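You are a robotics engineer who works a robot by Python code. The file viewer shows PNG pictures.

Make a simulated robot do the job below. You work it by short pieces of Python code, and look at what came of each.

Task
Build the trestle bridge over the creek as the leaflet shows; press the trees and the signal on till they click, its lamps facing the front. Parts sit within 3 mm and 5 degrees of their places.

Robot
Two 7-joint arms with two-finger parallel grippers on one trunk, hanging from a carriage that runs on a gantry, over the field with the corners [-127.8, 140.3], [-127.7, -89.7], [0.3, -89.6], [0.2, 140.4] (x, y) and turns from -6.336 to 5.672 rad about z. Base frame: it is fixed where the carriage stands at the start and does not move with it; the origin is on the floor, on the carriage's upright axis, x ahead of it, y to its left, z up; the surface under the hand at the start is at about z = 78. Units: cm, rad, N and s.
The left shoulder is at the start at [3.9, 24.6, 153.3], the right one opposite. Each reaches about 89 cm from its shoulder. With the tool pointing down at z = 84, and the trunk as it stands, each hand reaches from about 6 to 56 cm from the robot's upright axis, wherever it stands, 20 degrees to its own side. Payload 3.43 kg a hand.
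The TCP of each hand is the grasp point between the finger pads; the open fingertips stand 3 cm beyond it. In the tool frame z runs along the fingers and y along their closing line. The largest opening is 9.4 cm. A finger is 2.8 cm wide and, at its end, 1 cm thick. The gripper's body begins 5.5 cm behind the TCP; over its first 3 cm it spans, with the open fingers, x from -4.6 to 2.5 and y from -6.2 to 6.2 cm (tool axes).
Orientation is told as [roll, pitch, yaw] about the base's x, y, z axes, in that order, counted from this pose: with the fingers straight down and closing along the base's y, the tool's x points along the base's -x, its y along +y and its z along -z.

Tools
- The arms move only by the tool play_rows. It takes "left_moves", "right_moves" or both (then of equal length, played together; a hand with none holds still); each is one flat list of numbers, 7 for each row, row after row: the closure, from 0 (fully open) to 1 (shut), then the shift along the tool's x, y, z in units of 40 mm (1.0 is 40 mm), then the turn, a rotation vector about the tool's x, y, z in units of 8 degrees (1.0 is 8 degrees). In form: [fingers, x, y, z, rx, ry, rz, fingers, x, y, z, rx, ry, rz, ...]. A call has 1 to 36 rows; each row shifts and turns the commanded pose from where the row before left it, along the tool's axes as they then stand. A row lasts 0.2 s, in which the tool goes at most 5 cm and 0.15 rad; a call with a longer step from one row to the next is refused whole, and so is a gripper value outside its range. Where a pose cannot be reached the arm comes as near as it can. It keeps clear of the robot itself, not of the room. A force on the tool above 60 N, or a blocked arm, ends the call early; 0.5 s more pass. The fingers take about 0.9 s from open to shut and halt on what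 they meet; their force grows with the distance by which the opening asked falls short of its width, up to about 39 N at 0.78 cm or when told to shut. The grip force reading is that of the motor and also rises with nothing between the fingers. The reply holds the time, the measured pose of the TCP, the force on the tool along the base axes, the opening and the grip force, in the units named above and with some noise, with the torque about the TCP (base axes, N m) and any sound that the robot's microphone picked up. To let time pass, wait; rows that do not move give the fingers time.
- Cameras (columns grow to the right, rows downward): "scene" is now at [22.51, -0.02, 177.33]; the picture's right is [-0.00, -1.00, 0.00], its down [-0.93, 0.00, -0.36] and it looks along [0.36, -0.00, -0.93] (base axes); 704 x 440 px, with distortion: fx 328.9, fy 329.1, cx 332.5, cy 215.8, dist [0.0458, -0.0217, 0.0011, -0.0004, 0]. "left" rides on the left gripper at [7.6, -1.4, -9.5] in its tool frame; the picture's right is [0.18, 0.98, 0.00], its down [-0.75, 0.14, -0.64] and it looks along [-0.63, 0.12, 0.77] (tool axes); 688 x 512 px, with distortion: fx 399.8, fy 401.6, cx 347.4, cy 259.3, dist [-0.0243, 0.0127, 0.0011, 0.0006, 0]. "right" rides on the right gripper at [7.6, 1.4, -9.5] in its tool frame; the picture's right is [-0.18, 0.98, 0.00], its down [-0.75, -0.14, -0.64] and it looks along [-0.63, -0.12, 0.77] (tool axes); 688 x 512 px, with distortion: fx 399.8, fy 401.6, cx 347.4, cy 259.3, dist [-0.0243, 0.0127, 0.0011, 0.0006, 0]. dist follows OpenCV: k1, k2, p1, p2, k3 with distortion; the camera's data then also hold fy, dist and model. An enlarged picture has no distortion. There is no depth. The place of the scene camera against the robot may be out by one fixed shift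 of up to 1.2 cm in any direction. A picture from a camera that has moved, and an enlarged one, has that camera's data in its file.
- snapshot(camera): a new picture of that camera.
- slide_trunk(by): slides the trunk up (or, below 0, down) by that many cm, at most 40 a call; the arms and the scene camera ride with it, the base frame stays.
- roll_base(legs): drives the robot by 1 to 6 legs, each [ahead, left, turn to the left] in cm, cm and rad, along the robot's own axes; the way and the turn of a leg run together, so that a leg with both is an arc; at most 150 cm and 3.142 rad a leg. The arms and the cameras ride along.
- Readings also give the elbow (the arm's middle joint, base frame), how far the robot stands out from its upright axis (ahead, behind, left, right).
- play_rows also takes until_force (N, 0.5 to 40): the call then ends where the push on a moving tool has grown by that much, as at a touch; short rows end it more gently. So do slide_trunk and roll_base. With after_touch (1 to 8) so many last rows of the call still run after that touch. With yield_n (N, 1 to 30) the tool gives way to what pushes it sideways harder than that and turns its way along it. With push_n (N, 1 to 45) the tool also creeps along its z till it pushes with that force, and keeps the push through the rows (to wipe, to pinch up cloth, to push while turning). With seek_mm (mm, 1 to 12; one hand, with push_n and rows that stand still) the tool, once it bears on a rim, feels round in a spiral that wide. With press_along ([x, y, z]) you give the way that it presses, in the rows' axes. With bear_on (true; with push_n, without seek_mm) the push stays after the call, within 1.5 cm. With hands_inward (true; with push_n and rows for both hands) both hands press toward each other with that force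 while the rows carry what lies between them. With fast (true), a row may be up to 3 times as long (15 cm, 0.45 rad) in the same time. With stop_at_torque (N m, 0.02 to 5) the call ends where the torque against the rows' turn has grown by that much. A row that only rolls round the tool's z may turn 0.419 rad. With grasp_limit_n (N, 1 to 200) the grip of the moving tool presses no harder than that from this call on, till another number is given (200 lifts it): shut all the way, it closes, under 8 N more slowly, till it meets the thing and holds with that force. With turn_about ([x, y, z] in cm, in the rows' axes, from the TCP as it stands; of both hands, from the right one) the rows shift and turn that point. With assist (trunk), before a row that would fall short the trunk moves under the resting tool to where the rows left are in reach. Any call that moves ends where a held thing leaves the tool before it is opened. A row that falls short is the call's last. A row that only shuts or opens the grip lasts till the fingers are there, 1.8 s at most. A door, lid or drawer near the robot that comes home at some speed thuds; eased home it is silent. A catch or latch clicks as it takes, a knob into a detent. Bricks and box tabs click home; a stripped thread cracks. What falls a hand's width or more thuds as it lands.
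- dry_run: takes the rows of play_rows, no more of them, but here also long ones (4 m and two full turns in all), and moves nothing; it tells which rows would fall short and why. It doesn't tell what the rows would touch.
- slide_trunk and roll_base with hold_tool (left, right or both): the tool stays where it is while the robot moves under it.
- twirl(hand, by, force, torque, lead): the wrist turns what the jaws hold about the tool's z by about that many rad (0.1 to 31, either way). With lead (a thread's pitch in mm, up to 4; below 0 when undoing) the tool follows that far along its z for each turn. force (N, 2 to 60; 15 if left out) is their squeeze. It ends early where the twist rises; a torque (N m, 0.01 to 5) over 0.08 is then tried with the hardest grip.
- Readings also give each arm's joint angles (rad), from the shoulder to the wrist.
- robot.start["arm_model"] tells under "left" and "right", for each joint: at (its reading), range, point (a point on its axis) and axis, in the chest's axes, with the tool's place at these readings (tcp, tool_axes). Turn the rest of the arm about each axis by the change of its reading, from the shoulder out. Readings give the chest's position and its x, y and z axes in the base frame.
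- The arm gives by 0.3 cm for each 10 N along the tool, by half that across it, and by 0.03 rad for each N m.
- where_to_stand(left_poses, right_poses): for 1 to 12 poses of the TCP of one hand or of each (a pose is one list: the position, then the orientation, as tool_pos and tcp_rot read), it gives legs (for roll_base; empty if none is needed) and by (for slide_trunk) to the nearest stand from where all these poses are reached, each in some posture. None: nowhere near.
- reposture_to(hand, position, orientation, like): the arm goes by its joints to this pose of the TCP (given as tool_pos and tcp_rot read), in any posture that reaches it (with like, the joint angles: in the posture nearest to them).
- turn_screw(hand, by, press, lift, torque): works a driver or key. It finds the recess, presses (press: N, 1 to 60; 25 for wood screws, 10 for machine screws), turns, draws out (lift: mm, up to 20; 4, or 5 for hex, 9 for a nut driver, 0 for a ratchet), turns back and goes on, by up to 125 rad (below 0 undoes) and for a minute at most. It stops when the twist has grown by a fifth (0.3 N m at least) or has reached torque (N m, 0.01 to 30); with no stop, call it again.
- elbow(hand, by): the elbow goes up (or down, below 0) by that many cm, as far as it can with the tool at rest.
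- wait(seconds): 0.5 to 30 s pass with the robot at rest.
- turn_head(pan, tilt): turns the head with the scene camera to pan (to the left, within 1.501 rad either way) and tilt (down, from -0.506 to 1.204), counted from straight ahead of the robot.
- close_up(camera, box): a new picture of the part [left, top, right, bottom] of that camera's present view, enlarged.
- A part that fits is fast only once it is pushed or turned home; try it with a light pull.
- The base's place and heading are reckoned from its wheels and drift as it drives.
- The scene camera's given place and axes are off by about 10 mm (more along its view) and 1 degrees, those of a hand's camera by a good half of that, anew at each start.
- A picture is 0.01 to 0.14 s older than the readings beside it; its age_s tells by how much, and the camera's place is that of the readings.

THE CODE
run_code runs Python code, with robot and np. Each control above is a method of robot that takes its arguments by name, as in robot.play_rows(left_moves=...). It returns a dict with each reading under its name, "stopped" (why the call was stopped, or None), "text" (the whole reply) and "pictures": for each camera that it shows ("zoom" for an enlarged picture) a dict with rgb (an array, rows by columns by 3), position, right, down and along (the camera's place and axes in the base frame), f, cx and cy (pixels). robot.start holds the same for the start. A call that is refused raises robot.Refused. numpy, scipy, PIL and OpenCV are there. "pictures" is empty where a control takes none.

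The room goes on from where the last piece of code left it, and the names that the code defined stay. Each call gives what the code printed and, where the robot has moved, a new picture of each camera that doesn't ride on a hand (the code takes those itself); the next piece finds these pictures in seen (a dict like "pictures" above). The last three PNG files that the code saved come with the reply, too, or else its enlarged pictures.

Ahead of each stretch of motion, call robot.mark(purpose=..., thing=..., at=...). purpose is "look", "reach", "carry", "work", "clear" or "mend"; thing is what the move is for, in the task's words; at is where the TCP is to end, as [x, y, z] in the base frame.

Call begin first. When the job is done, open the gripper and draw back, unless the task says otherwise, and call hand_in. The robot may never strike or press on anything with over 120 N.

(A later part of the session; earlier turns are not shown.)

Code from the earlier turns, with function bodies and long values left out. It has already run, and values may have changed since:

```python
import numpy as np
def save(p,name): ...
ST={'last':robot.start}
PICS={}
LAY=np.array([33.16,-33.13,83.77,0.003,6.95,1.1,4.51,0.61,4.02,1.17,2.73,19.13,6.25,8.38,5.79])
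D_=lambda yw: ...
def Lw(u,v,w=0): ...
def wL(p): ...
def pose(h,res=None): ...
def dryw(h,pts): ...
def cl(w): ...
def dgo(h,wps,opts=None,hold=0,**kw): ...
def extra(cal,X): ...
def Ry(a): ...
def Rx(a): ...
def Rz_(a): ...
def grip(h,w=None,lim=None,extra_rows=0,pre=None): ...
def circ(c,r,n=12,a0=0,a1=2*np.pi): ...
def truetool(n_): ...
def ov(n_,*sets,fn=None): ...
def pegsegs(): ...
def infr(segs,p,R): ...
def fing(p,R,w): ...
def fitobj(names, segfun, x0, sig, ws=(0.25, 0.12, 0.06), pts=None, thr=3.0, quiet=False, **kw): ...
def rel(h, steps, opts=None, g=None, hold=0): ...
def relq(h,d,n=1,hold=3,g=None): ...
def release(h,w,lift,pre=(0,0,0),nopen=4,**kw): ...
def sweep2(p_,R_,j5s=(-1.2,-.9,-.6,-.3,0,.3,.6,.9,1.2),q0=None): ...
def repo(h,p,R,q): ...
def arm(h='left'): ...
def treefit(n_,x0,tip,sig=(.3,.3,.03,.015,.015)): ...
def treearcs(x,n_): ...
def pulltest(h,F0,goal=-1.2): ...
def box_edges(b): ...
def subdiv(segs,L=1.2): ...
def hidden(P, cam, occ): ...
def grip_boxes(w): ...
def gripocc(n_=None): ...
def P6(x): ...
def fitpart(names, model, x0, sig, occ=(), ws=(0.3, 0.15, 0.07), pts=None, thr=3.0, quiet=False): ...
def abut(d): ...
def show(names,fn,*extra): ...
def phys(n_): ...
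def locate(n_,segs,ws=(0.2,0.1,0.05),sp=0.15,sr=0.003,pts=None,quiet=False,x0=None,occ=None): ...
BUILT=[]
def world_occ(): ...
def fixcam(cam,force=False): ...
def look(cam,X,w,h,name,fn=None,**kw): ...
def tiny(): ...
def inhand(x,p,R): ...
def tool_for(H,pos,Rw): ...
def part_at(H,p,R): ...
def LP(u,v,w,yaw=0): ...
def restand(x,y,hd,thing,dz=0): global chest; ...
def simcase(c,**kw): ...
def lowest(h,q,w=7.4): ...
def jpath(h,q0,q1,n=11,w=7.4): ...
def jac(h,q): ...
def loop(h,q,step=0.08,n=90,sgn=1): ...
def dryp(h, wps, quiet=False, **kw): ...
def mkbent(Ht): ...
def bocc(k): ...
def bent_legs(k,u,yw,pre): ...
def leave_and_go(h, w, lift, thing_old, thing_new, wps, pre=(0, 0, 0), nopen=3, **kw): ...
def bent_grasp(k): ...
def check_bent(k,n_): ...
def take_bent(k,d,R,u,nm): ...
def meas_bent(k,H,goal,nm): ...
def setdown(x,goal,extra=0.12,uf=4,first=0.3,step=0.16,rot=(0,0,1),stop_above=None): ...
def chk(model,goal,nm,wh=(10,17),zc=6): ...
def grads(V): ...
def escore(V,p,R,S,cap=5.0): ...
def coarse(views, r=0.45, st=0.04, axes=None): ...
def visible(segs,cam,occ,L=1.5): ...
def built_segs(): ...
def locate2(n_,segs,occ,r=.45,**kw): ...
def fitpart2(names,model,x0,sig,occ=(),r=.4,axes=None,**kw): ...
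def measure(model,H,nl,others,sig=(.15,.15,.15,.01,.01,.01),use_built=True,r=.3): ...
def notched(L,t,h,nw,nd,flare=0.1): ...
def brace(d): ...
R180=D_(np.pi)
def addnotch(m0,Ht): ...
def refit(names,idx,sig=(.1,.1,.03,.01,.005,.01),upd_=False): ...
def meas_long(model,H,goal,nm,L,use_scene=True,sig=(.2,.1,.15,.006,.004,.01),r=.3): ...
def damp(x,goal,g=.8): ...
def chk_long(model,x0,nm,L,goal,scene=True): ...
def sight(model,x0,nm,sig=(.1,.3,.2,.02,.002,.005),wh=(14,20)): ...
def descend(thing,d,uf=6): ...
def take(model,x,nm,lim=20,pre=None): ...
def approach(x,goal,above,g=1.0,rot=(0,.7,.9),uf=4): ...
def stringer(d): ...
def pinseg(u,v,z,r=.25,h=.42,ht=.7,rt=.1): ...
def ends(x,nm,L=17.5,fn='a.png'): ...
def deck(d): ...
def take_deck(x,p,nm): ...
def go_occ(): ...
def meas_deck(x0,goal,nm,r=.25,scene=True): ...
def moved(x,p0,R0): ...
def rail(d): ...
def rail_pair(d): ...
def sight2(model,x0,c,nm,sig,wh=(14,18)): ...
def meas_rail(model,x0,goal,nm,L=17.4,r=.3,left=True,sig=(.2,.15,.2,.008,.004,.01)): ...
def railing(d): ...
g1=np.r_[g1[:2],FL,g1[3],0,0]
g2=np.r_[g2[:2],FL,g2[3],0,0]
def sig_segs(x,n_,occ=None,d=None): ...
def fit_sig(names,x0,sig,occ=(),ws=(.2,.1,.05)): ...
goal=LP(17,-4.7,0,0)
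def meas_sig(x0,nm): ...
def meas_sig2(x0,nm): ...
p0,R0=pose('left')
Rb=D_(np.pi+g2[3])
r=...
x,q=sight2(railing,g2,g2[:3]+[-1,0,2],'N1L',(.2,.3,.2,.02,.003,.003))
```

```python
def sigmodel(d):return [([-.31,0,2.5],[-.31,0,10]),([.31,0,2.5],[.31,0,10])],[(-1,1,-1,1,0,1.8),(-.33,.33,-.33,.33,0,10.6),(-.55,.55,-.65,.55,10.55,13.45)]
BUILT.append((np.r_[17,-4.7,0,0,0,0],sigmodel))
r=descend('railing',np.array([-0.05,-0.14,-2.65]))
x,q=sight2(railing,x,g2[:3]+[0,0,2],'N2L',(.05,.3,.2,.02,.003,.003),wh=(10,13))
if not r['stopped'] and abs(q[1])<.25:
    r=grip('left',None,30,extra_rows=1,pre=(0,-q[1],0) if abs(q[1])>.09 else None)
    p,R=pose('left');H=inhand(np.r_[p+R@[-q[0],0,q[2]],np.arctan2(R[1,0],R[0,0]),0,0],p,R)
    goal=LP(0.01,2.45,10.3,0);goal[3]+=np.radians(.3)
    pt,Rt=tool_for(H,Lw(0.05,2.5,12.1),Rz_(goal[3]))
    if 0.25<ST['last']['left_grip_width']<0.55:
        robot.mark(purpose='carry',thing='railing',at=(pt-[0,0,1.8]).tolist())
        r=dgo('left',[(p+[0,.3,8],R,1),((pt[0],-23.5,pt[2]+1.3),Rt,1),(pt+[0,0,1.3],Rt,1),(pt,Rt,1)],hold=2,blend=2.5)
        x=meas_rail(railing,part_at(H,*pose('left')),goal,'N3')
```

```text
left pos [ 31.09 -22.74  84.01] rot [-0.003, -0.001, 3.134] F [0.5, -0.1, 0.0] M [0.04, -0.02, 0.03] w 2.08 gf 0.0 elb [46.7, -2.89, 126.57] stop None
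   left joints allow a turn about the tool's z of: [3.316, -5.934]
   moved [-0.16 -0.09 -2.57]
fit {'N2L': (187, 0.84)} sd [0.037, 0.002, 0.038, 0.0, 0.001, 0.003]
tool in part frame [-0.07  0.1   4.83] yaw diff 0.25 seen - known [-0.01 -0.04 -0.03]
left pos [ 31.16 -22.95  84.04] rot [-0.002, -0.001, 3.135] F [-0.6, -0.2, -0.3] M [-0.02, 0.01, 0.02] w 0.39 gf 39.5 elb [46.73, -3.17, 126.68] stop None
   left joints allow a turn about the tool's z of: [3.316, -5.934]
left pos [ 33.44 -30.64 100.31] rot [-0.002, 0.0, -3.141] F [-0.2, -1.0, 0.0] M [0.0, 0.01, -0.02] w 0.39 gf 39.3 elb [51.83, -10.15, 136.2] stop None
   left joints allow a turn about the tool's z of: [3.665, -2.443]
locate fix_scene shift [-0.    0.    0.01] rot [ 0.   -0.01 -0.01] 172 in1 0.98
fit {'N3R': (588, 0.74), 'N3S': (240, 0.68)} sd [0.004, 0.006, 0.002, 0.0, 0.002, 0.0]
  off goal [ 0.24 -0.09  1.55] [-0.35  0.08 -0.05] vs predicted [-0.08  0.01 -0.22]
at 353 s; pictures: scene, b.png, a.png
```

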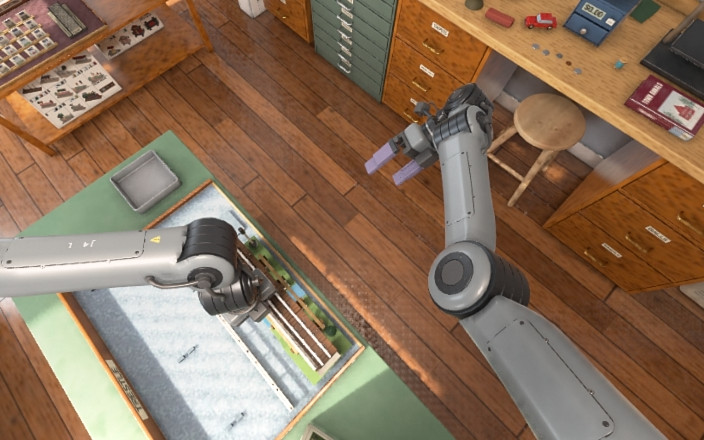

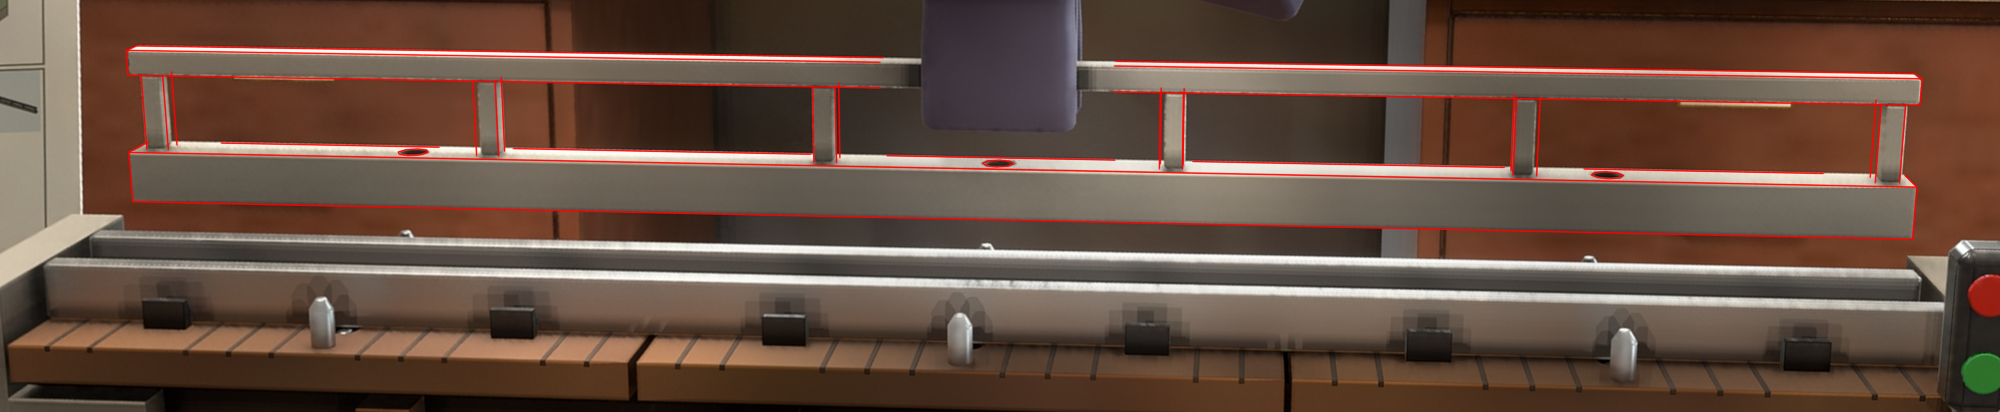

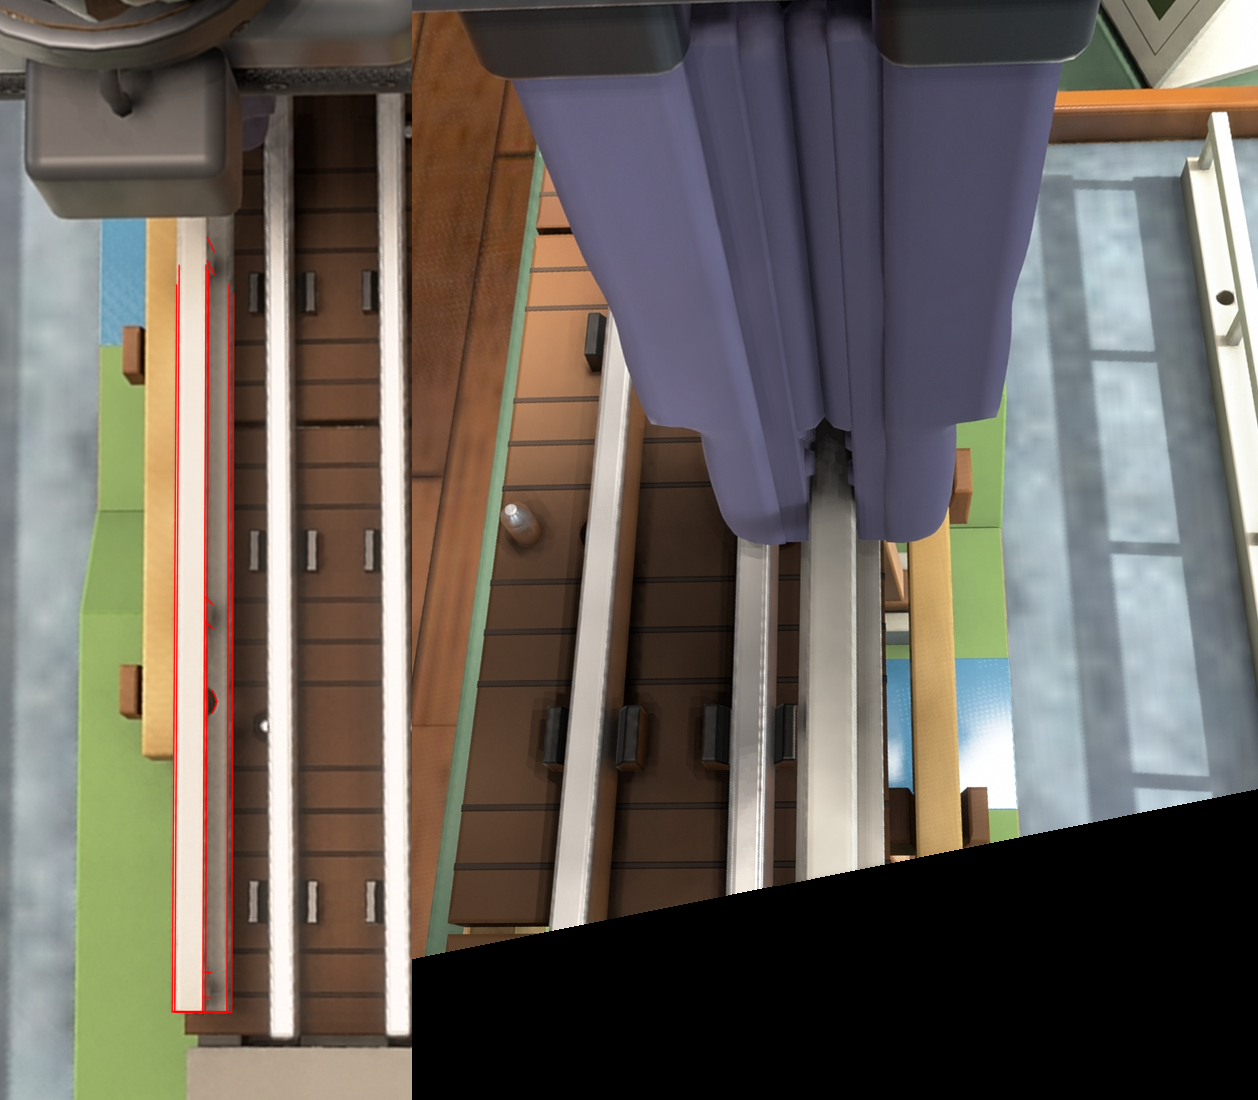

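```python
p0,R0=pose('left');r=approach(x,goal,1.1,g=.85,rot=(0,0,.6))
x=meas_rail(railing,moved(x,p0,R0),goal,'N4',r=.2)
```

```text
correct [-0.2   0.07] down 0.45 turn [-0.    0.    0.21]
left pos [ 33.38 -30.48  99.82] rot [-0.002, -0.001, -3.133] F [-0.5, 0.7, -1.3] M [-0.02, -0.02, -0.02] w 0.39 gf 38.9 elb [51.37, -10.16, 135.65] stop None
   left joints allow a turn about the tool's z of: [3.665, -2.443]
   moved [-0.2   0.19 -0.53]
locate fix_scene shift [-0.01  0.    0.  ] rot [-0.  0. -0.] 172 in1 0.98
fit {'N4R': (591, 0.74), 'N4S': (240, 0.68)} sd [0.004, 0.006, 0.002, 0.001, 0.002, 0.0]
  off goal [0.01 0.02 1.12] [ 0.19  0.14 -0.05] vs predicted [-0.04 -0.09  0.09]
at 354 s; pictures: scene, b.png, a.png
```

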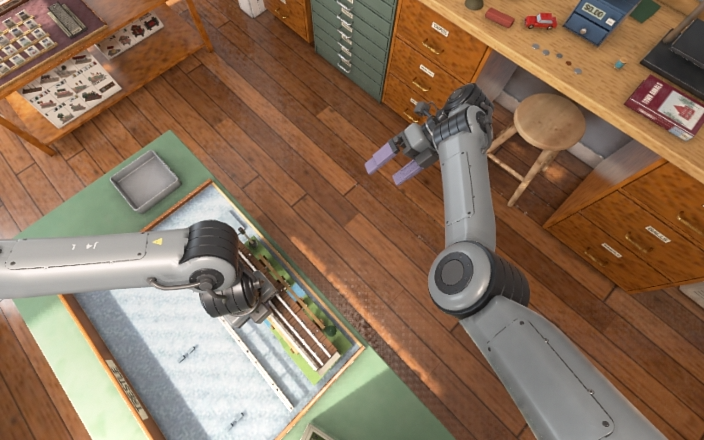

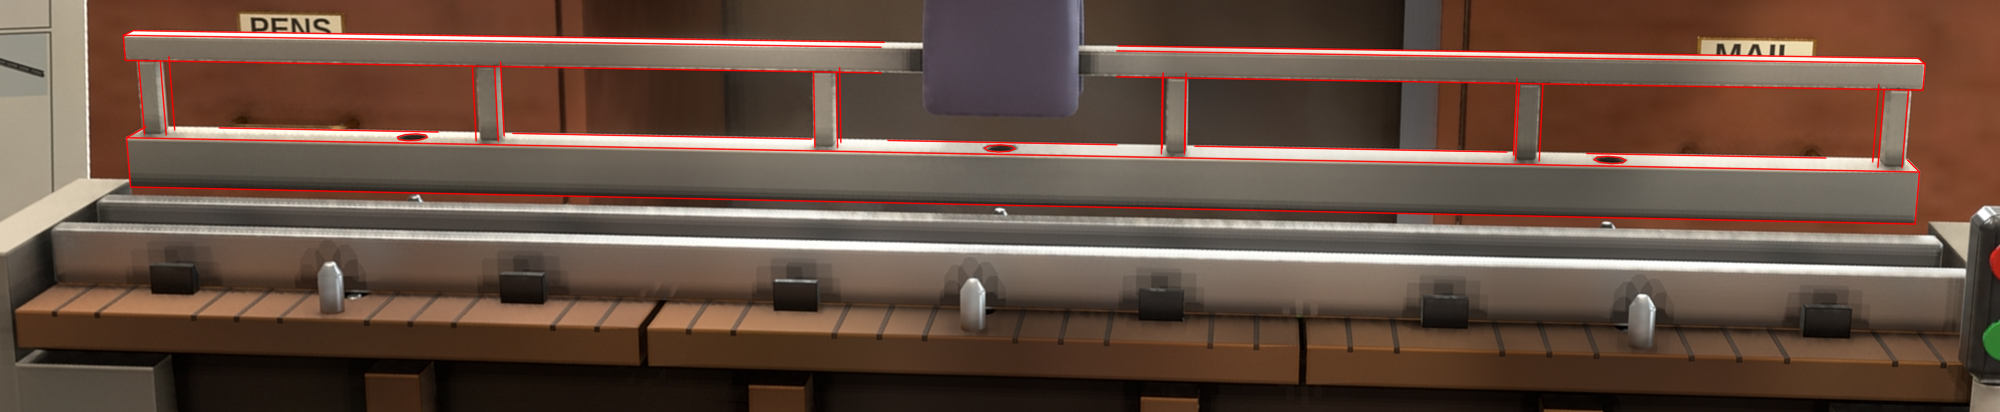

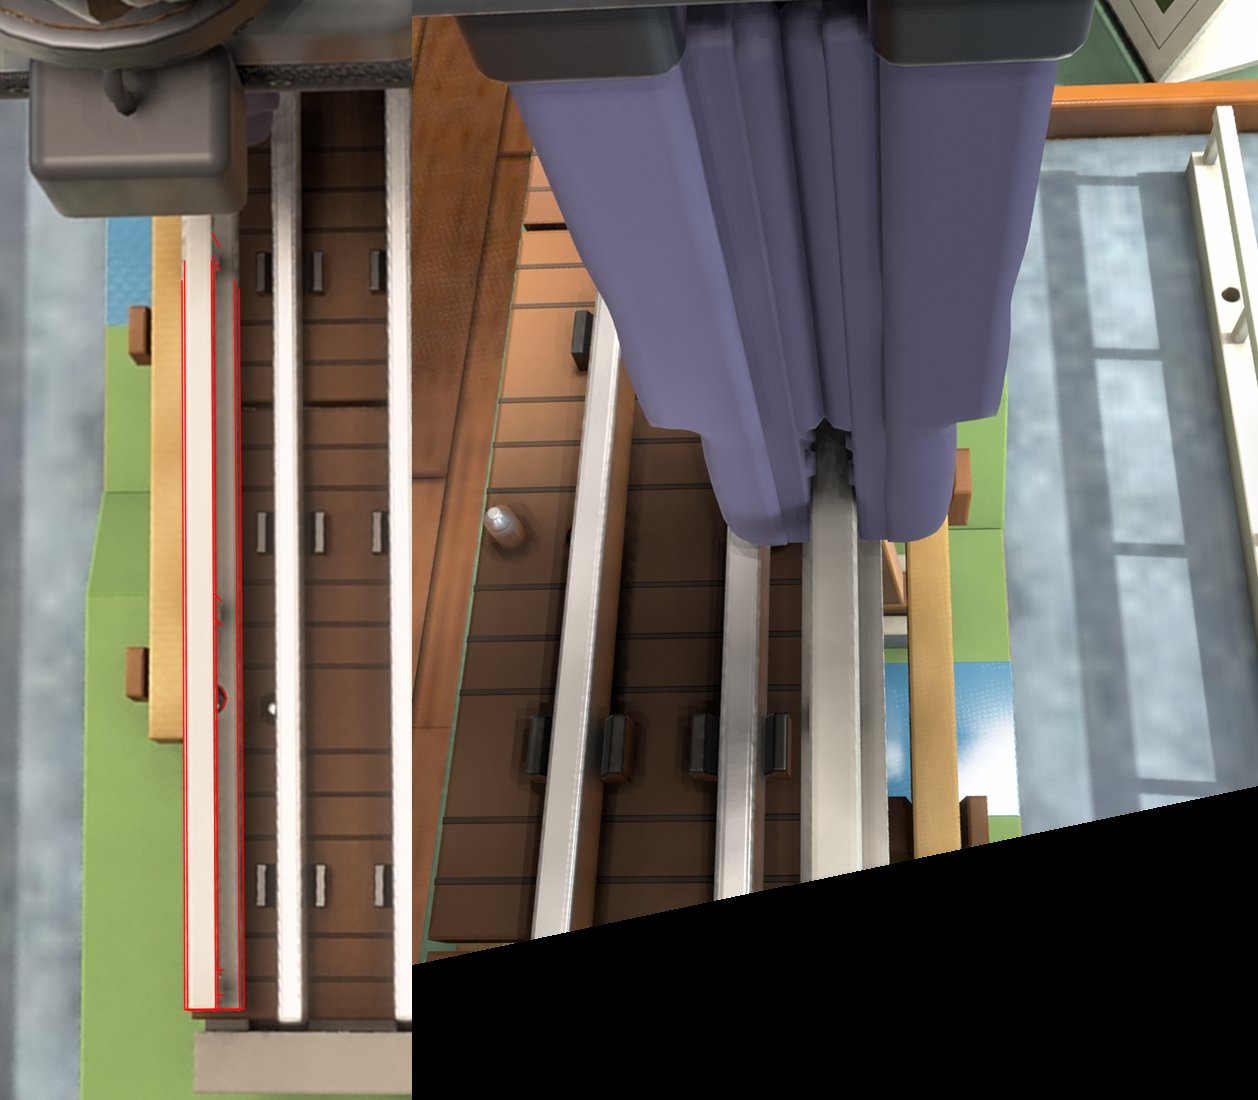

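```python
p0,R0=pose('left');xx=x.copy();r=rel('left',[([0.0,-0.01,-1.22],8)],{'until_force':3.5},hold=1)
x=meas_rail(railing,moved(xx,p0,R0),goal,'N5',r=.2);xg=x.copy()
```

```text
left pos [ 33.27 -30.42  98.75] rot [-0.002, -0.001, -3.133] F [-0.4, 0.4, 0.6] M [-0.04, -0.02, -0.03] w 0.39 gf 39.0 elb [51.1, -10.18, 135.11] stop None
   left joints allow a turn about the tool's z of: [3.665, -2.443]
   moved [-0.2   0.03 -1.18]
fit {'N5R': (487, 0.85), 'N5S': (228, 0.63)} sd [0.004, 0.007, 0.002, 0.001, 0.002, 0.0]
  off goal [-0.07  0.04  0.02] [ 0.18 -0.06 -0.01] vs predicted [ 0.12 -0.01  0.09]
at 356 s; pictures: scene, b.png, a.png
```

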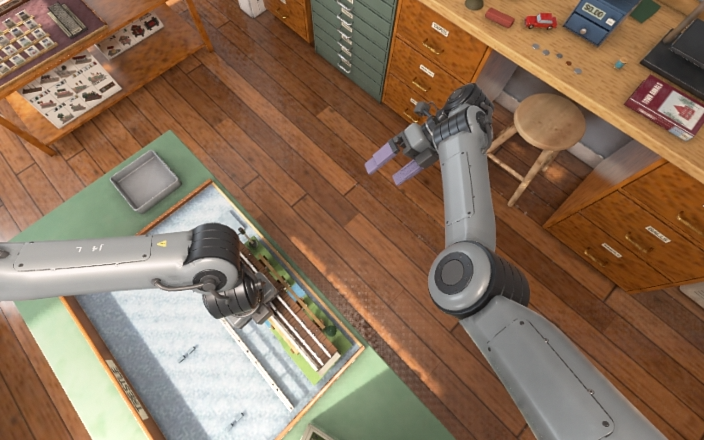

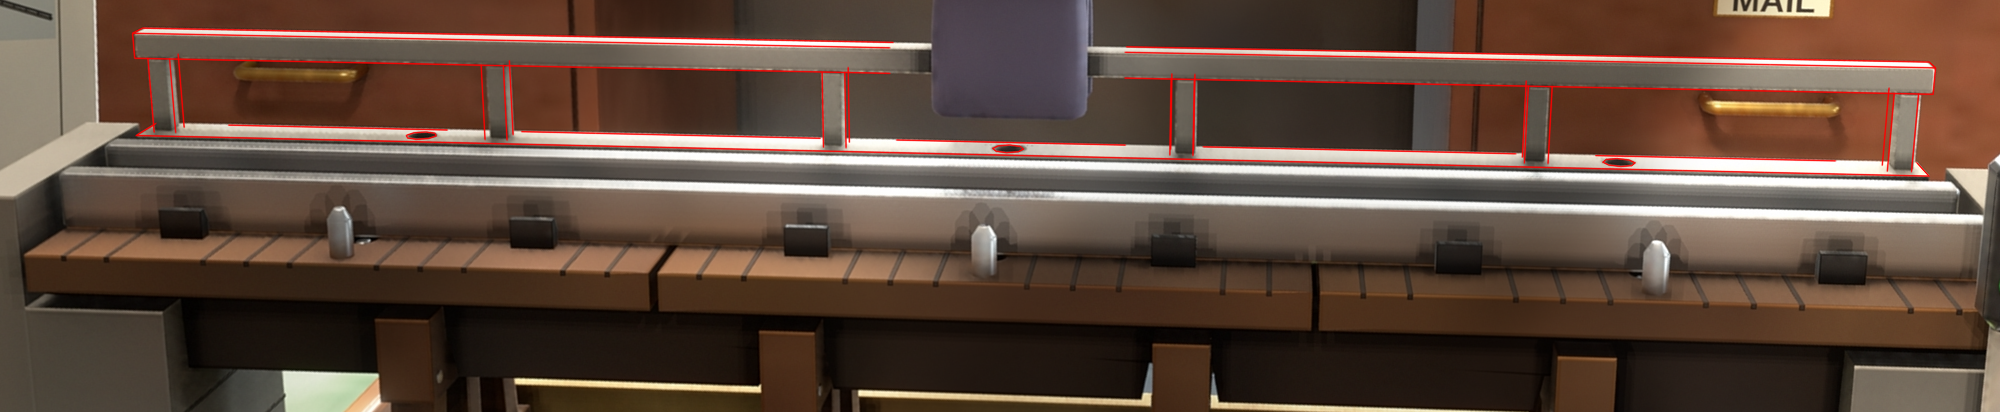

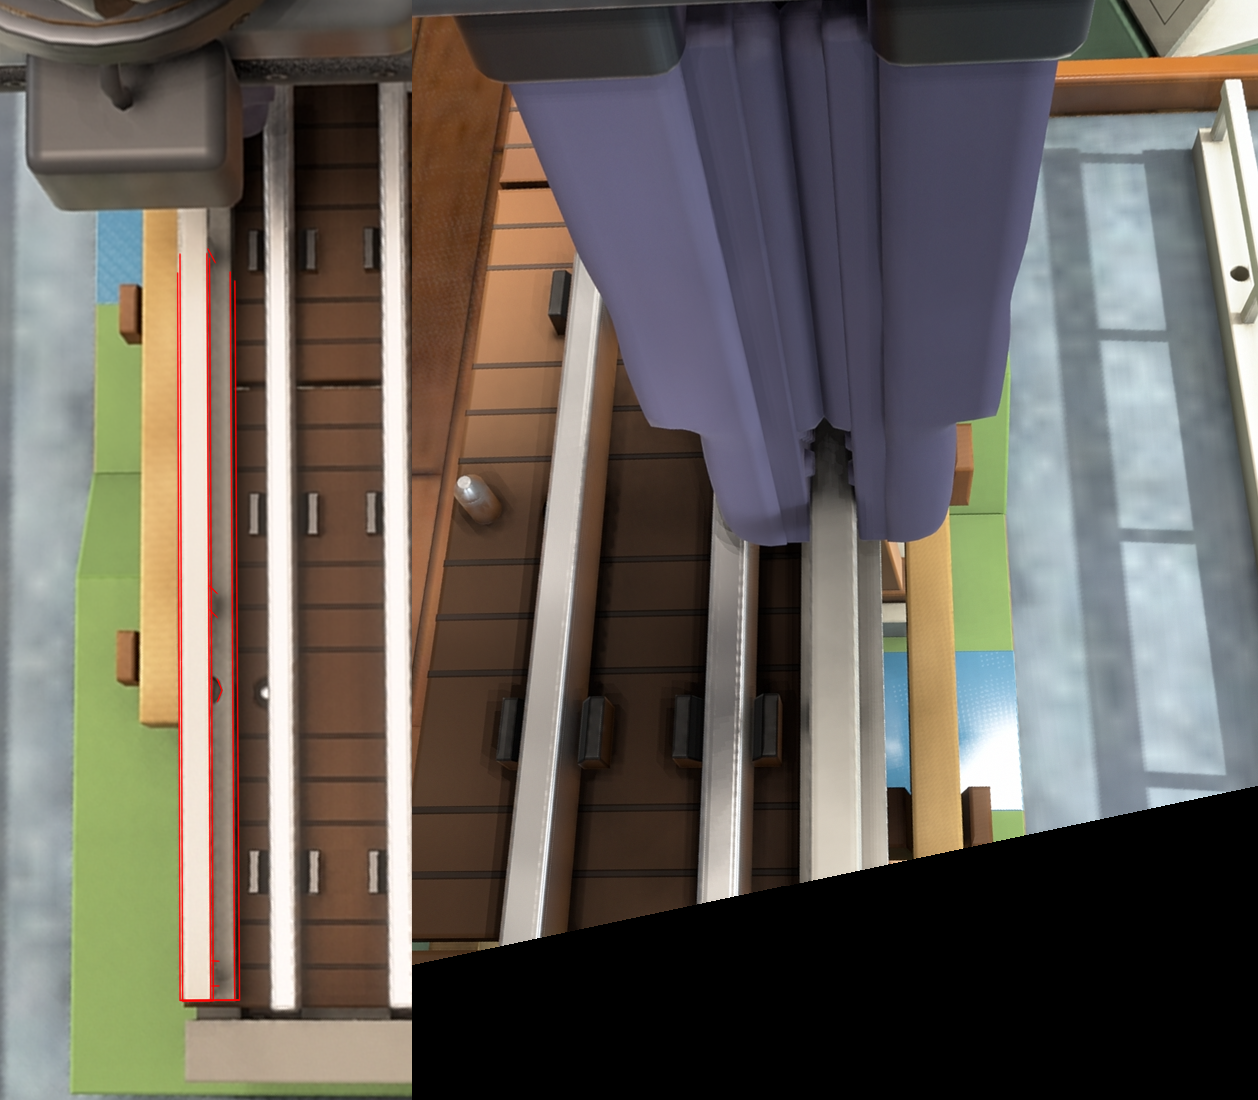

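```python
BUILT.append((np.r_[wL(xg[:3])[:2],10.3,xg[3]-LAY[3],0,0],railing))
Rb=D_(np.pi+g1[3]+.002);p,R=pose('left')
r=leave_and_go('left',2.0,3.6,'railing','railing',[((32,-22,100.5),R180,cl(2.0)),((g1[0]+.1,g1[1],92),Rb,cl(2.0)),((g1[0]+.05,g1[1],86.6),Rb,cl(2.0))],blend=2.5,nopen=3)
x,q=sight2(railing,g1,g1[:3]+[-1,0,2],'N6L',(.2,.3,.2,.02,.003,.003))
look('right',Lw(0,0,6),42,18,'RBR',px=2000);look('scene',Lw(0,0,8),14,42,'SBR',px=2000)
refit(['SBR','RBR'],[10,11,12,13,14,16],upd_=True)
for i in (10,11,12):
    a,B=P6(BUILT[i][0]);print('front pin',a+B@[0,-2.5,0])
```

```text
left pos [ 31.23 -19.32  86.53] rot [-0.003, -0.002, 3.131] F [1.3, -0.4, 0.6] M [-0.02, 0.0, 0.0] w 2.01 gf 0.0 elb [48.76, -1.97, 130.3] stop None
   left joints allow a turn about the tool's z of: [3.316, -3.316]
   q [0.92, 0.859, -2.066, 1.937, -0.691, -0.705, 0.031] card clearance 22.6 tool [ 31.21 -19.43  86.51] chest z 146.01
fit {'N6L': (242, 0.87)} sd [0.039, 0.003, 0.056, 0.0, 0.001, 0.003]
tool in part frame [ 0.   -0.14  7.28] yaw diff 0.26 seen - known [-0.03  0.08  0.12]
10 [-11.63  -0.12   9.61] [ 0.17 -0.03  0.04] top [-11.63  -0.12  10.89]
11 [-0.01 -0.08  9.61] [0.58 0.01 0.08] top [-0.   -0.08 10.89]
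12 [11.61  0.01  9.61] [ 0.38 -0.08  0.03] top [11.61  0.01 10.89]
13 [-0.    1.14 10.26] [0.44 2.44 0.01] top [-0.    1.09 11.37]
14 [ 0.04 -1.08 10.27] [ 0.2   2.53 -0.  ] top [ 0.04 -1.12 11.38]
16 [-0.05  2.47 10.3 ] [ 0.5  -0.6   0.01] top [-0.05  2.51 13.3 ]
front pin [-11.63  -2.62   9.61]
front pin [ 0.02 -2.58  9.61]
front pin [11.62 -2.49  9.61]
at 360 s; pictures: scene, a.png
```

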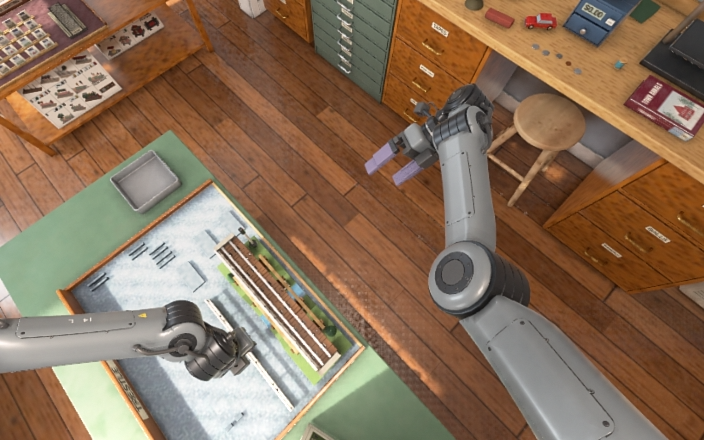

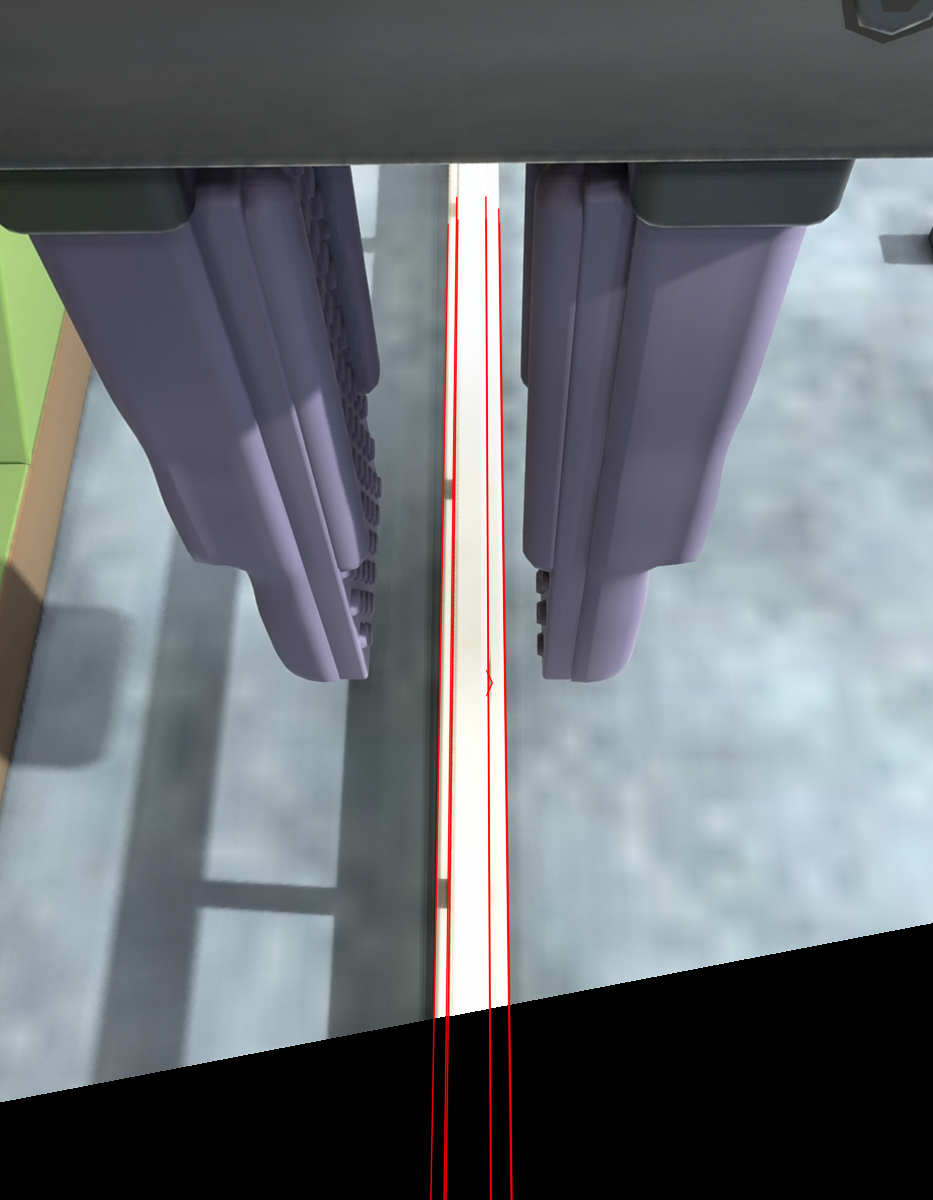

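```python
r=descend('railing',np.array([0.03,0.13,-2.58]))
x,q=sight2(railing,x,g1[:3]+[0,0,2],'N7L',(.05,.3,.2,.02,.003,.003),wh=(10,13))
if not r['stopped'] and abs(q[1])<.25:
    r=grip('left',None,30,extra_rows=1,pre=(0,-q[1],0) if abs(q[1])>.09 else None)
    p,R=pose('left');H=inhand(np.r_[p+R@[-q[0],0,q[2]],np.arctan2(R[1,0],R[0,0]),0,0],p,R)
    goal=LP(0.0,-2.55,10.3,0);goal[3]+=np.radians(.25)
    pt,Rt=tool_for(H,Lw(-0.03,-2.42,12.2),Rz_(goal[3]))
    if 0.25<ST['last']['left_grip_width']<0.55:
        robot.mark(purpose='carry',thing='railing',at=(pt-[0,0.1,1.9]).tolist())
        r=dgo('left',[(p+[0,0,8],R,1),((pt[0],-23.5,103.6),Rt,1),((pt[0],pt[1],103.4),Rt,1),(pt,Rt,1)],hold=2,blend=2.0)
        if r is not None:x=meas_rail(railing,part_at(H,*pose('left')),goal,'N8')
```

```text
left pos [ 31.17 -19.18  83.9 ] rot [-0.003, -0.004, 3.131] F [-0.5, -0.1, 0.1] M [0.02, 0.03, 0.02] w 2.01 gf 0.1 elb [48.1, -2.67, 128.87] stop None
   left joints allow a turn about the tool's z of: [3.142, -5.934]
   moved [ 0.18  0.18 -2.28]
fit {'N7L': (177, 0.92)} sd [0.026, 0.002, 0.036, 0.0, 0.001, 0.003]
tool in part frame [ 0.21 -0.02  4.85] yaw diff 0.22 seen - known [-0.03  0.03  0.15]
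left pos [ 31.17 -19.19  83.9 ] rot [-0.002, -0.004, 3.133] F [0.1, 0.1, -0.3] M [0.01, -0.03, -0.01] w 0.38 gf 34.5 elb [48.1, -2.67, 128.87] stop None
   left joints allow a turn about the tool's z of: [3.142, -5.934]
left pos [ 33.57 -35.33 100.43] rot [0.002, -0.003, -3.142] F [-0.4, -0.4, -0.5] M [-0.01, -0.03, 0.0] w 0.38 gf 33.6 elb [51.38, -14.89, 136.83] stop None
   left joints allow a turn about the tool's z of: [3.665, -2.443]
locate fix_scene shift [ 0.    0.   -0.03] rot [-0. -0.  0.] 117 in1 1.00
fit {'N8R': (580, 0.72), 'N8S': (286, 0.77)} sd [0.004, 0.005, 0.002, 0.0, 0.001, 0.0]
  off goal [0.14 0.12 1.67] [-0.2   0.11  0.01] vs predicted [ 0.05 -0.05 -0.16]
at 366 s; pictures: scene, b.png, a.png
```

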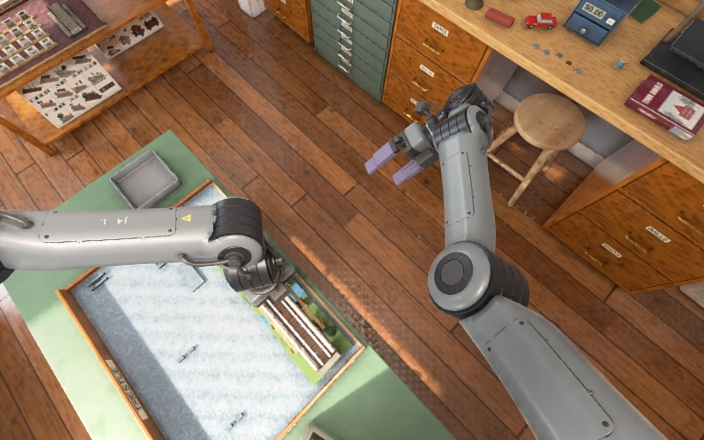

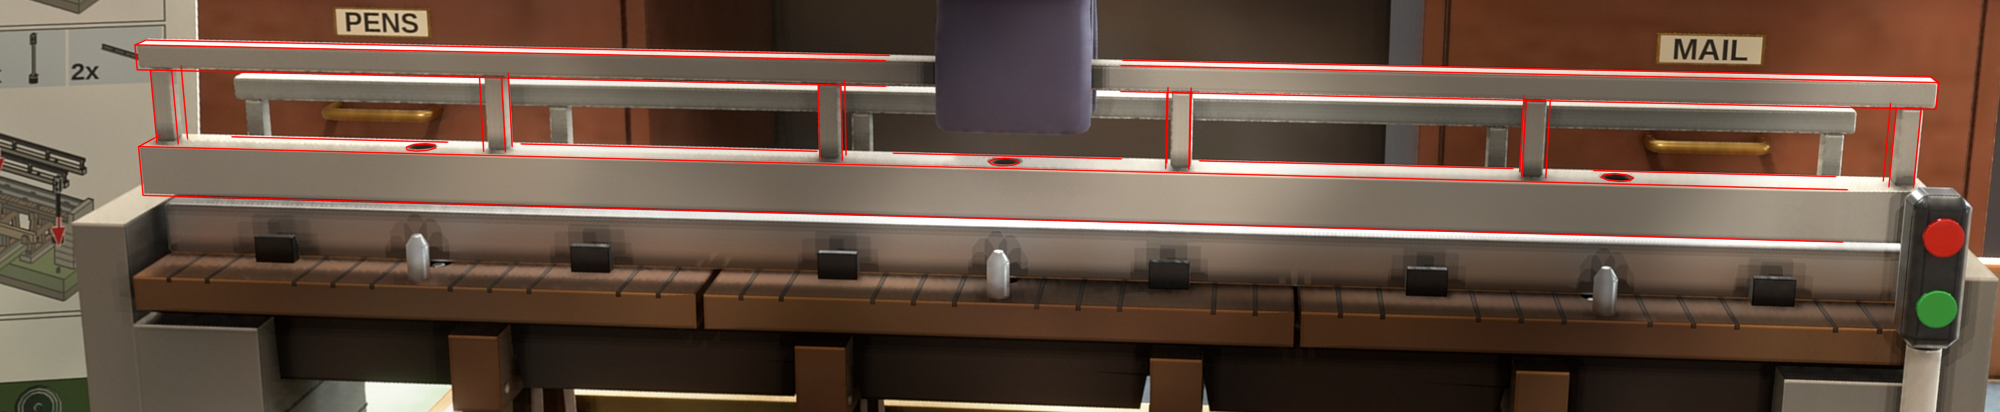

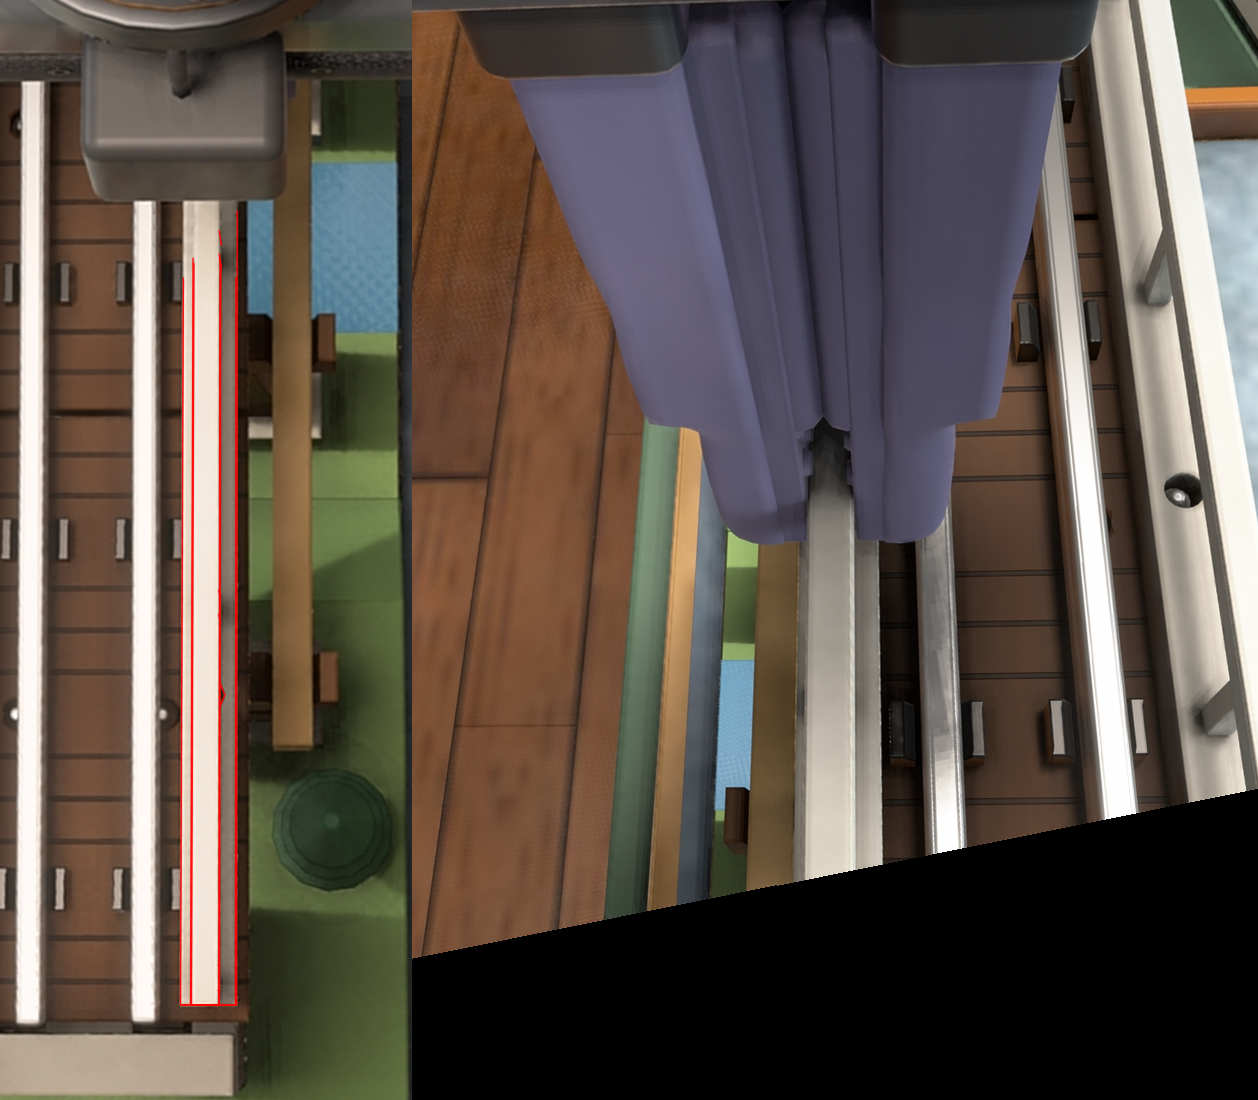

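```python
p0,R0=pose('left');r=approach(x,goal,1.1,g=.85,rot=(0,0,0))
x=meas_rail(railing,moved(x,p0,R0),goal,'N9',r=.2);e=x[:3]-goal[:3]
if not r['stopped'] and np.hypot(*e[:2])<.16 and abs(np.degrees(x[3]-goal[3]))<.4:
    p0,R0=pose('left');xx=x.copy();r=rel('left',[([-e[0]+.03,-e[1],-0.12],1),([0,0,-(e[2]-.12+.1)],7)],{'until_force':3.5},hold=1)
    x=meas_rail(railing,moved(xx,p0,R0),goal,'N10',r=.2);xg=x.copy();print(wL(x[:3]))
```

```text
correct [-0.12 -0.1 ] down 0.57 turn [-0. -0.  0.]
left pos [ 33.43 -35.53  99.68] rot [0.002, -0.001, -3.14] F [-1.0, -0.3, -1.0] M [-0.03, 0.0, 0.02] w 0.38 gf 33.8 elb [50.97, -15.03, 136.57] stop None
   left joints allow a turn about the tool's z of: [3.665, -2.443]
   moved [-0.24  0.04 -0.61]
fit {'N9R': (558, 0.76), 'N9S': (278, 0.74)} sd [0.004, 0.005, 0.002, 0.0, 0.001, 0.0]
  off goal [-0.06  0.03  1.1 ] [-0.26  0.1   0.03] vs predicted [ 0.03 -0.14  0.03]
left pos [ 33.58 -35.63  98.7 ] rot [0.002, -0.001, -3.14] F [-0.7, 0.2, 0.0] M [0.02, 0.01, -0.01] w 0.38 gf 34.4 elb [50.49, -15.07, 136.12] stop stopped in row 9 (left hand): the force on the tool changed by as much as was asked; the commanded pose now lies on the row's line, as far along as the tool got
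   left joints allow a turn about the tool's z of: [3.665, -2.443] | stopped in row 9 (left hand): the force on the tool changed by as much as was asked; the commanded pose now lies on the row's line, as far along as the tool got
   moved [ 0.23 -0.18 -1.13]
fit {'N10R': (557, 0.78), 'N10S': (271, 0.74)} sd [0.004, 0.005, 0.002, 0.0, 0.002, 0.0]
  off goal [ 0.06 -0.03  0.  ] [-0.24  0.44 -0.01] vs predicted [-0.1   0.1   0.03]
[ 0.06 -2.58 10.3 ]
at 370 s; pictures: scene, b.png, a.png
```

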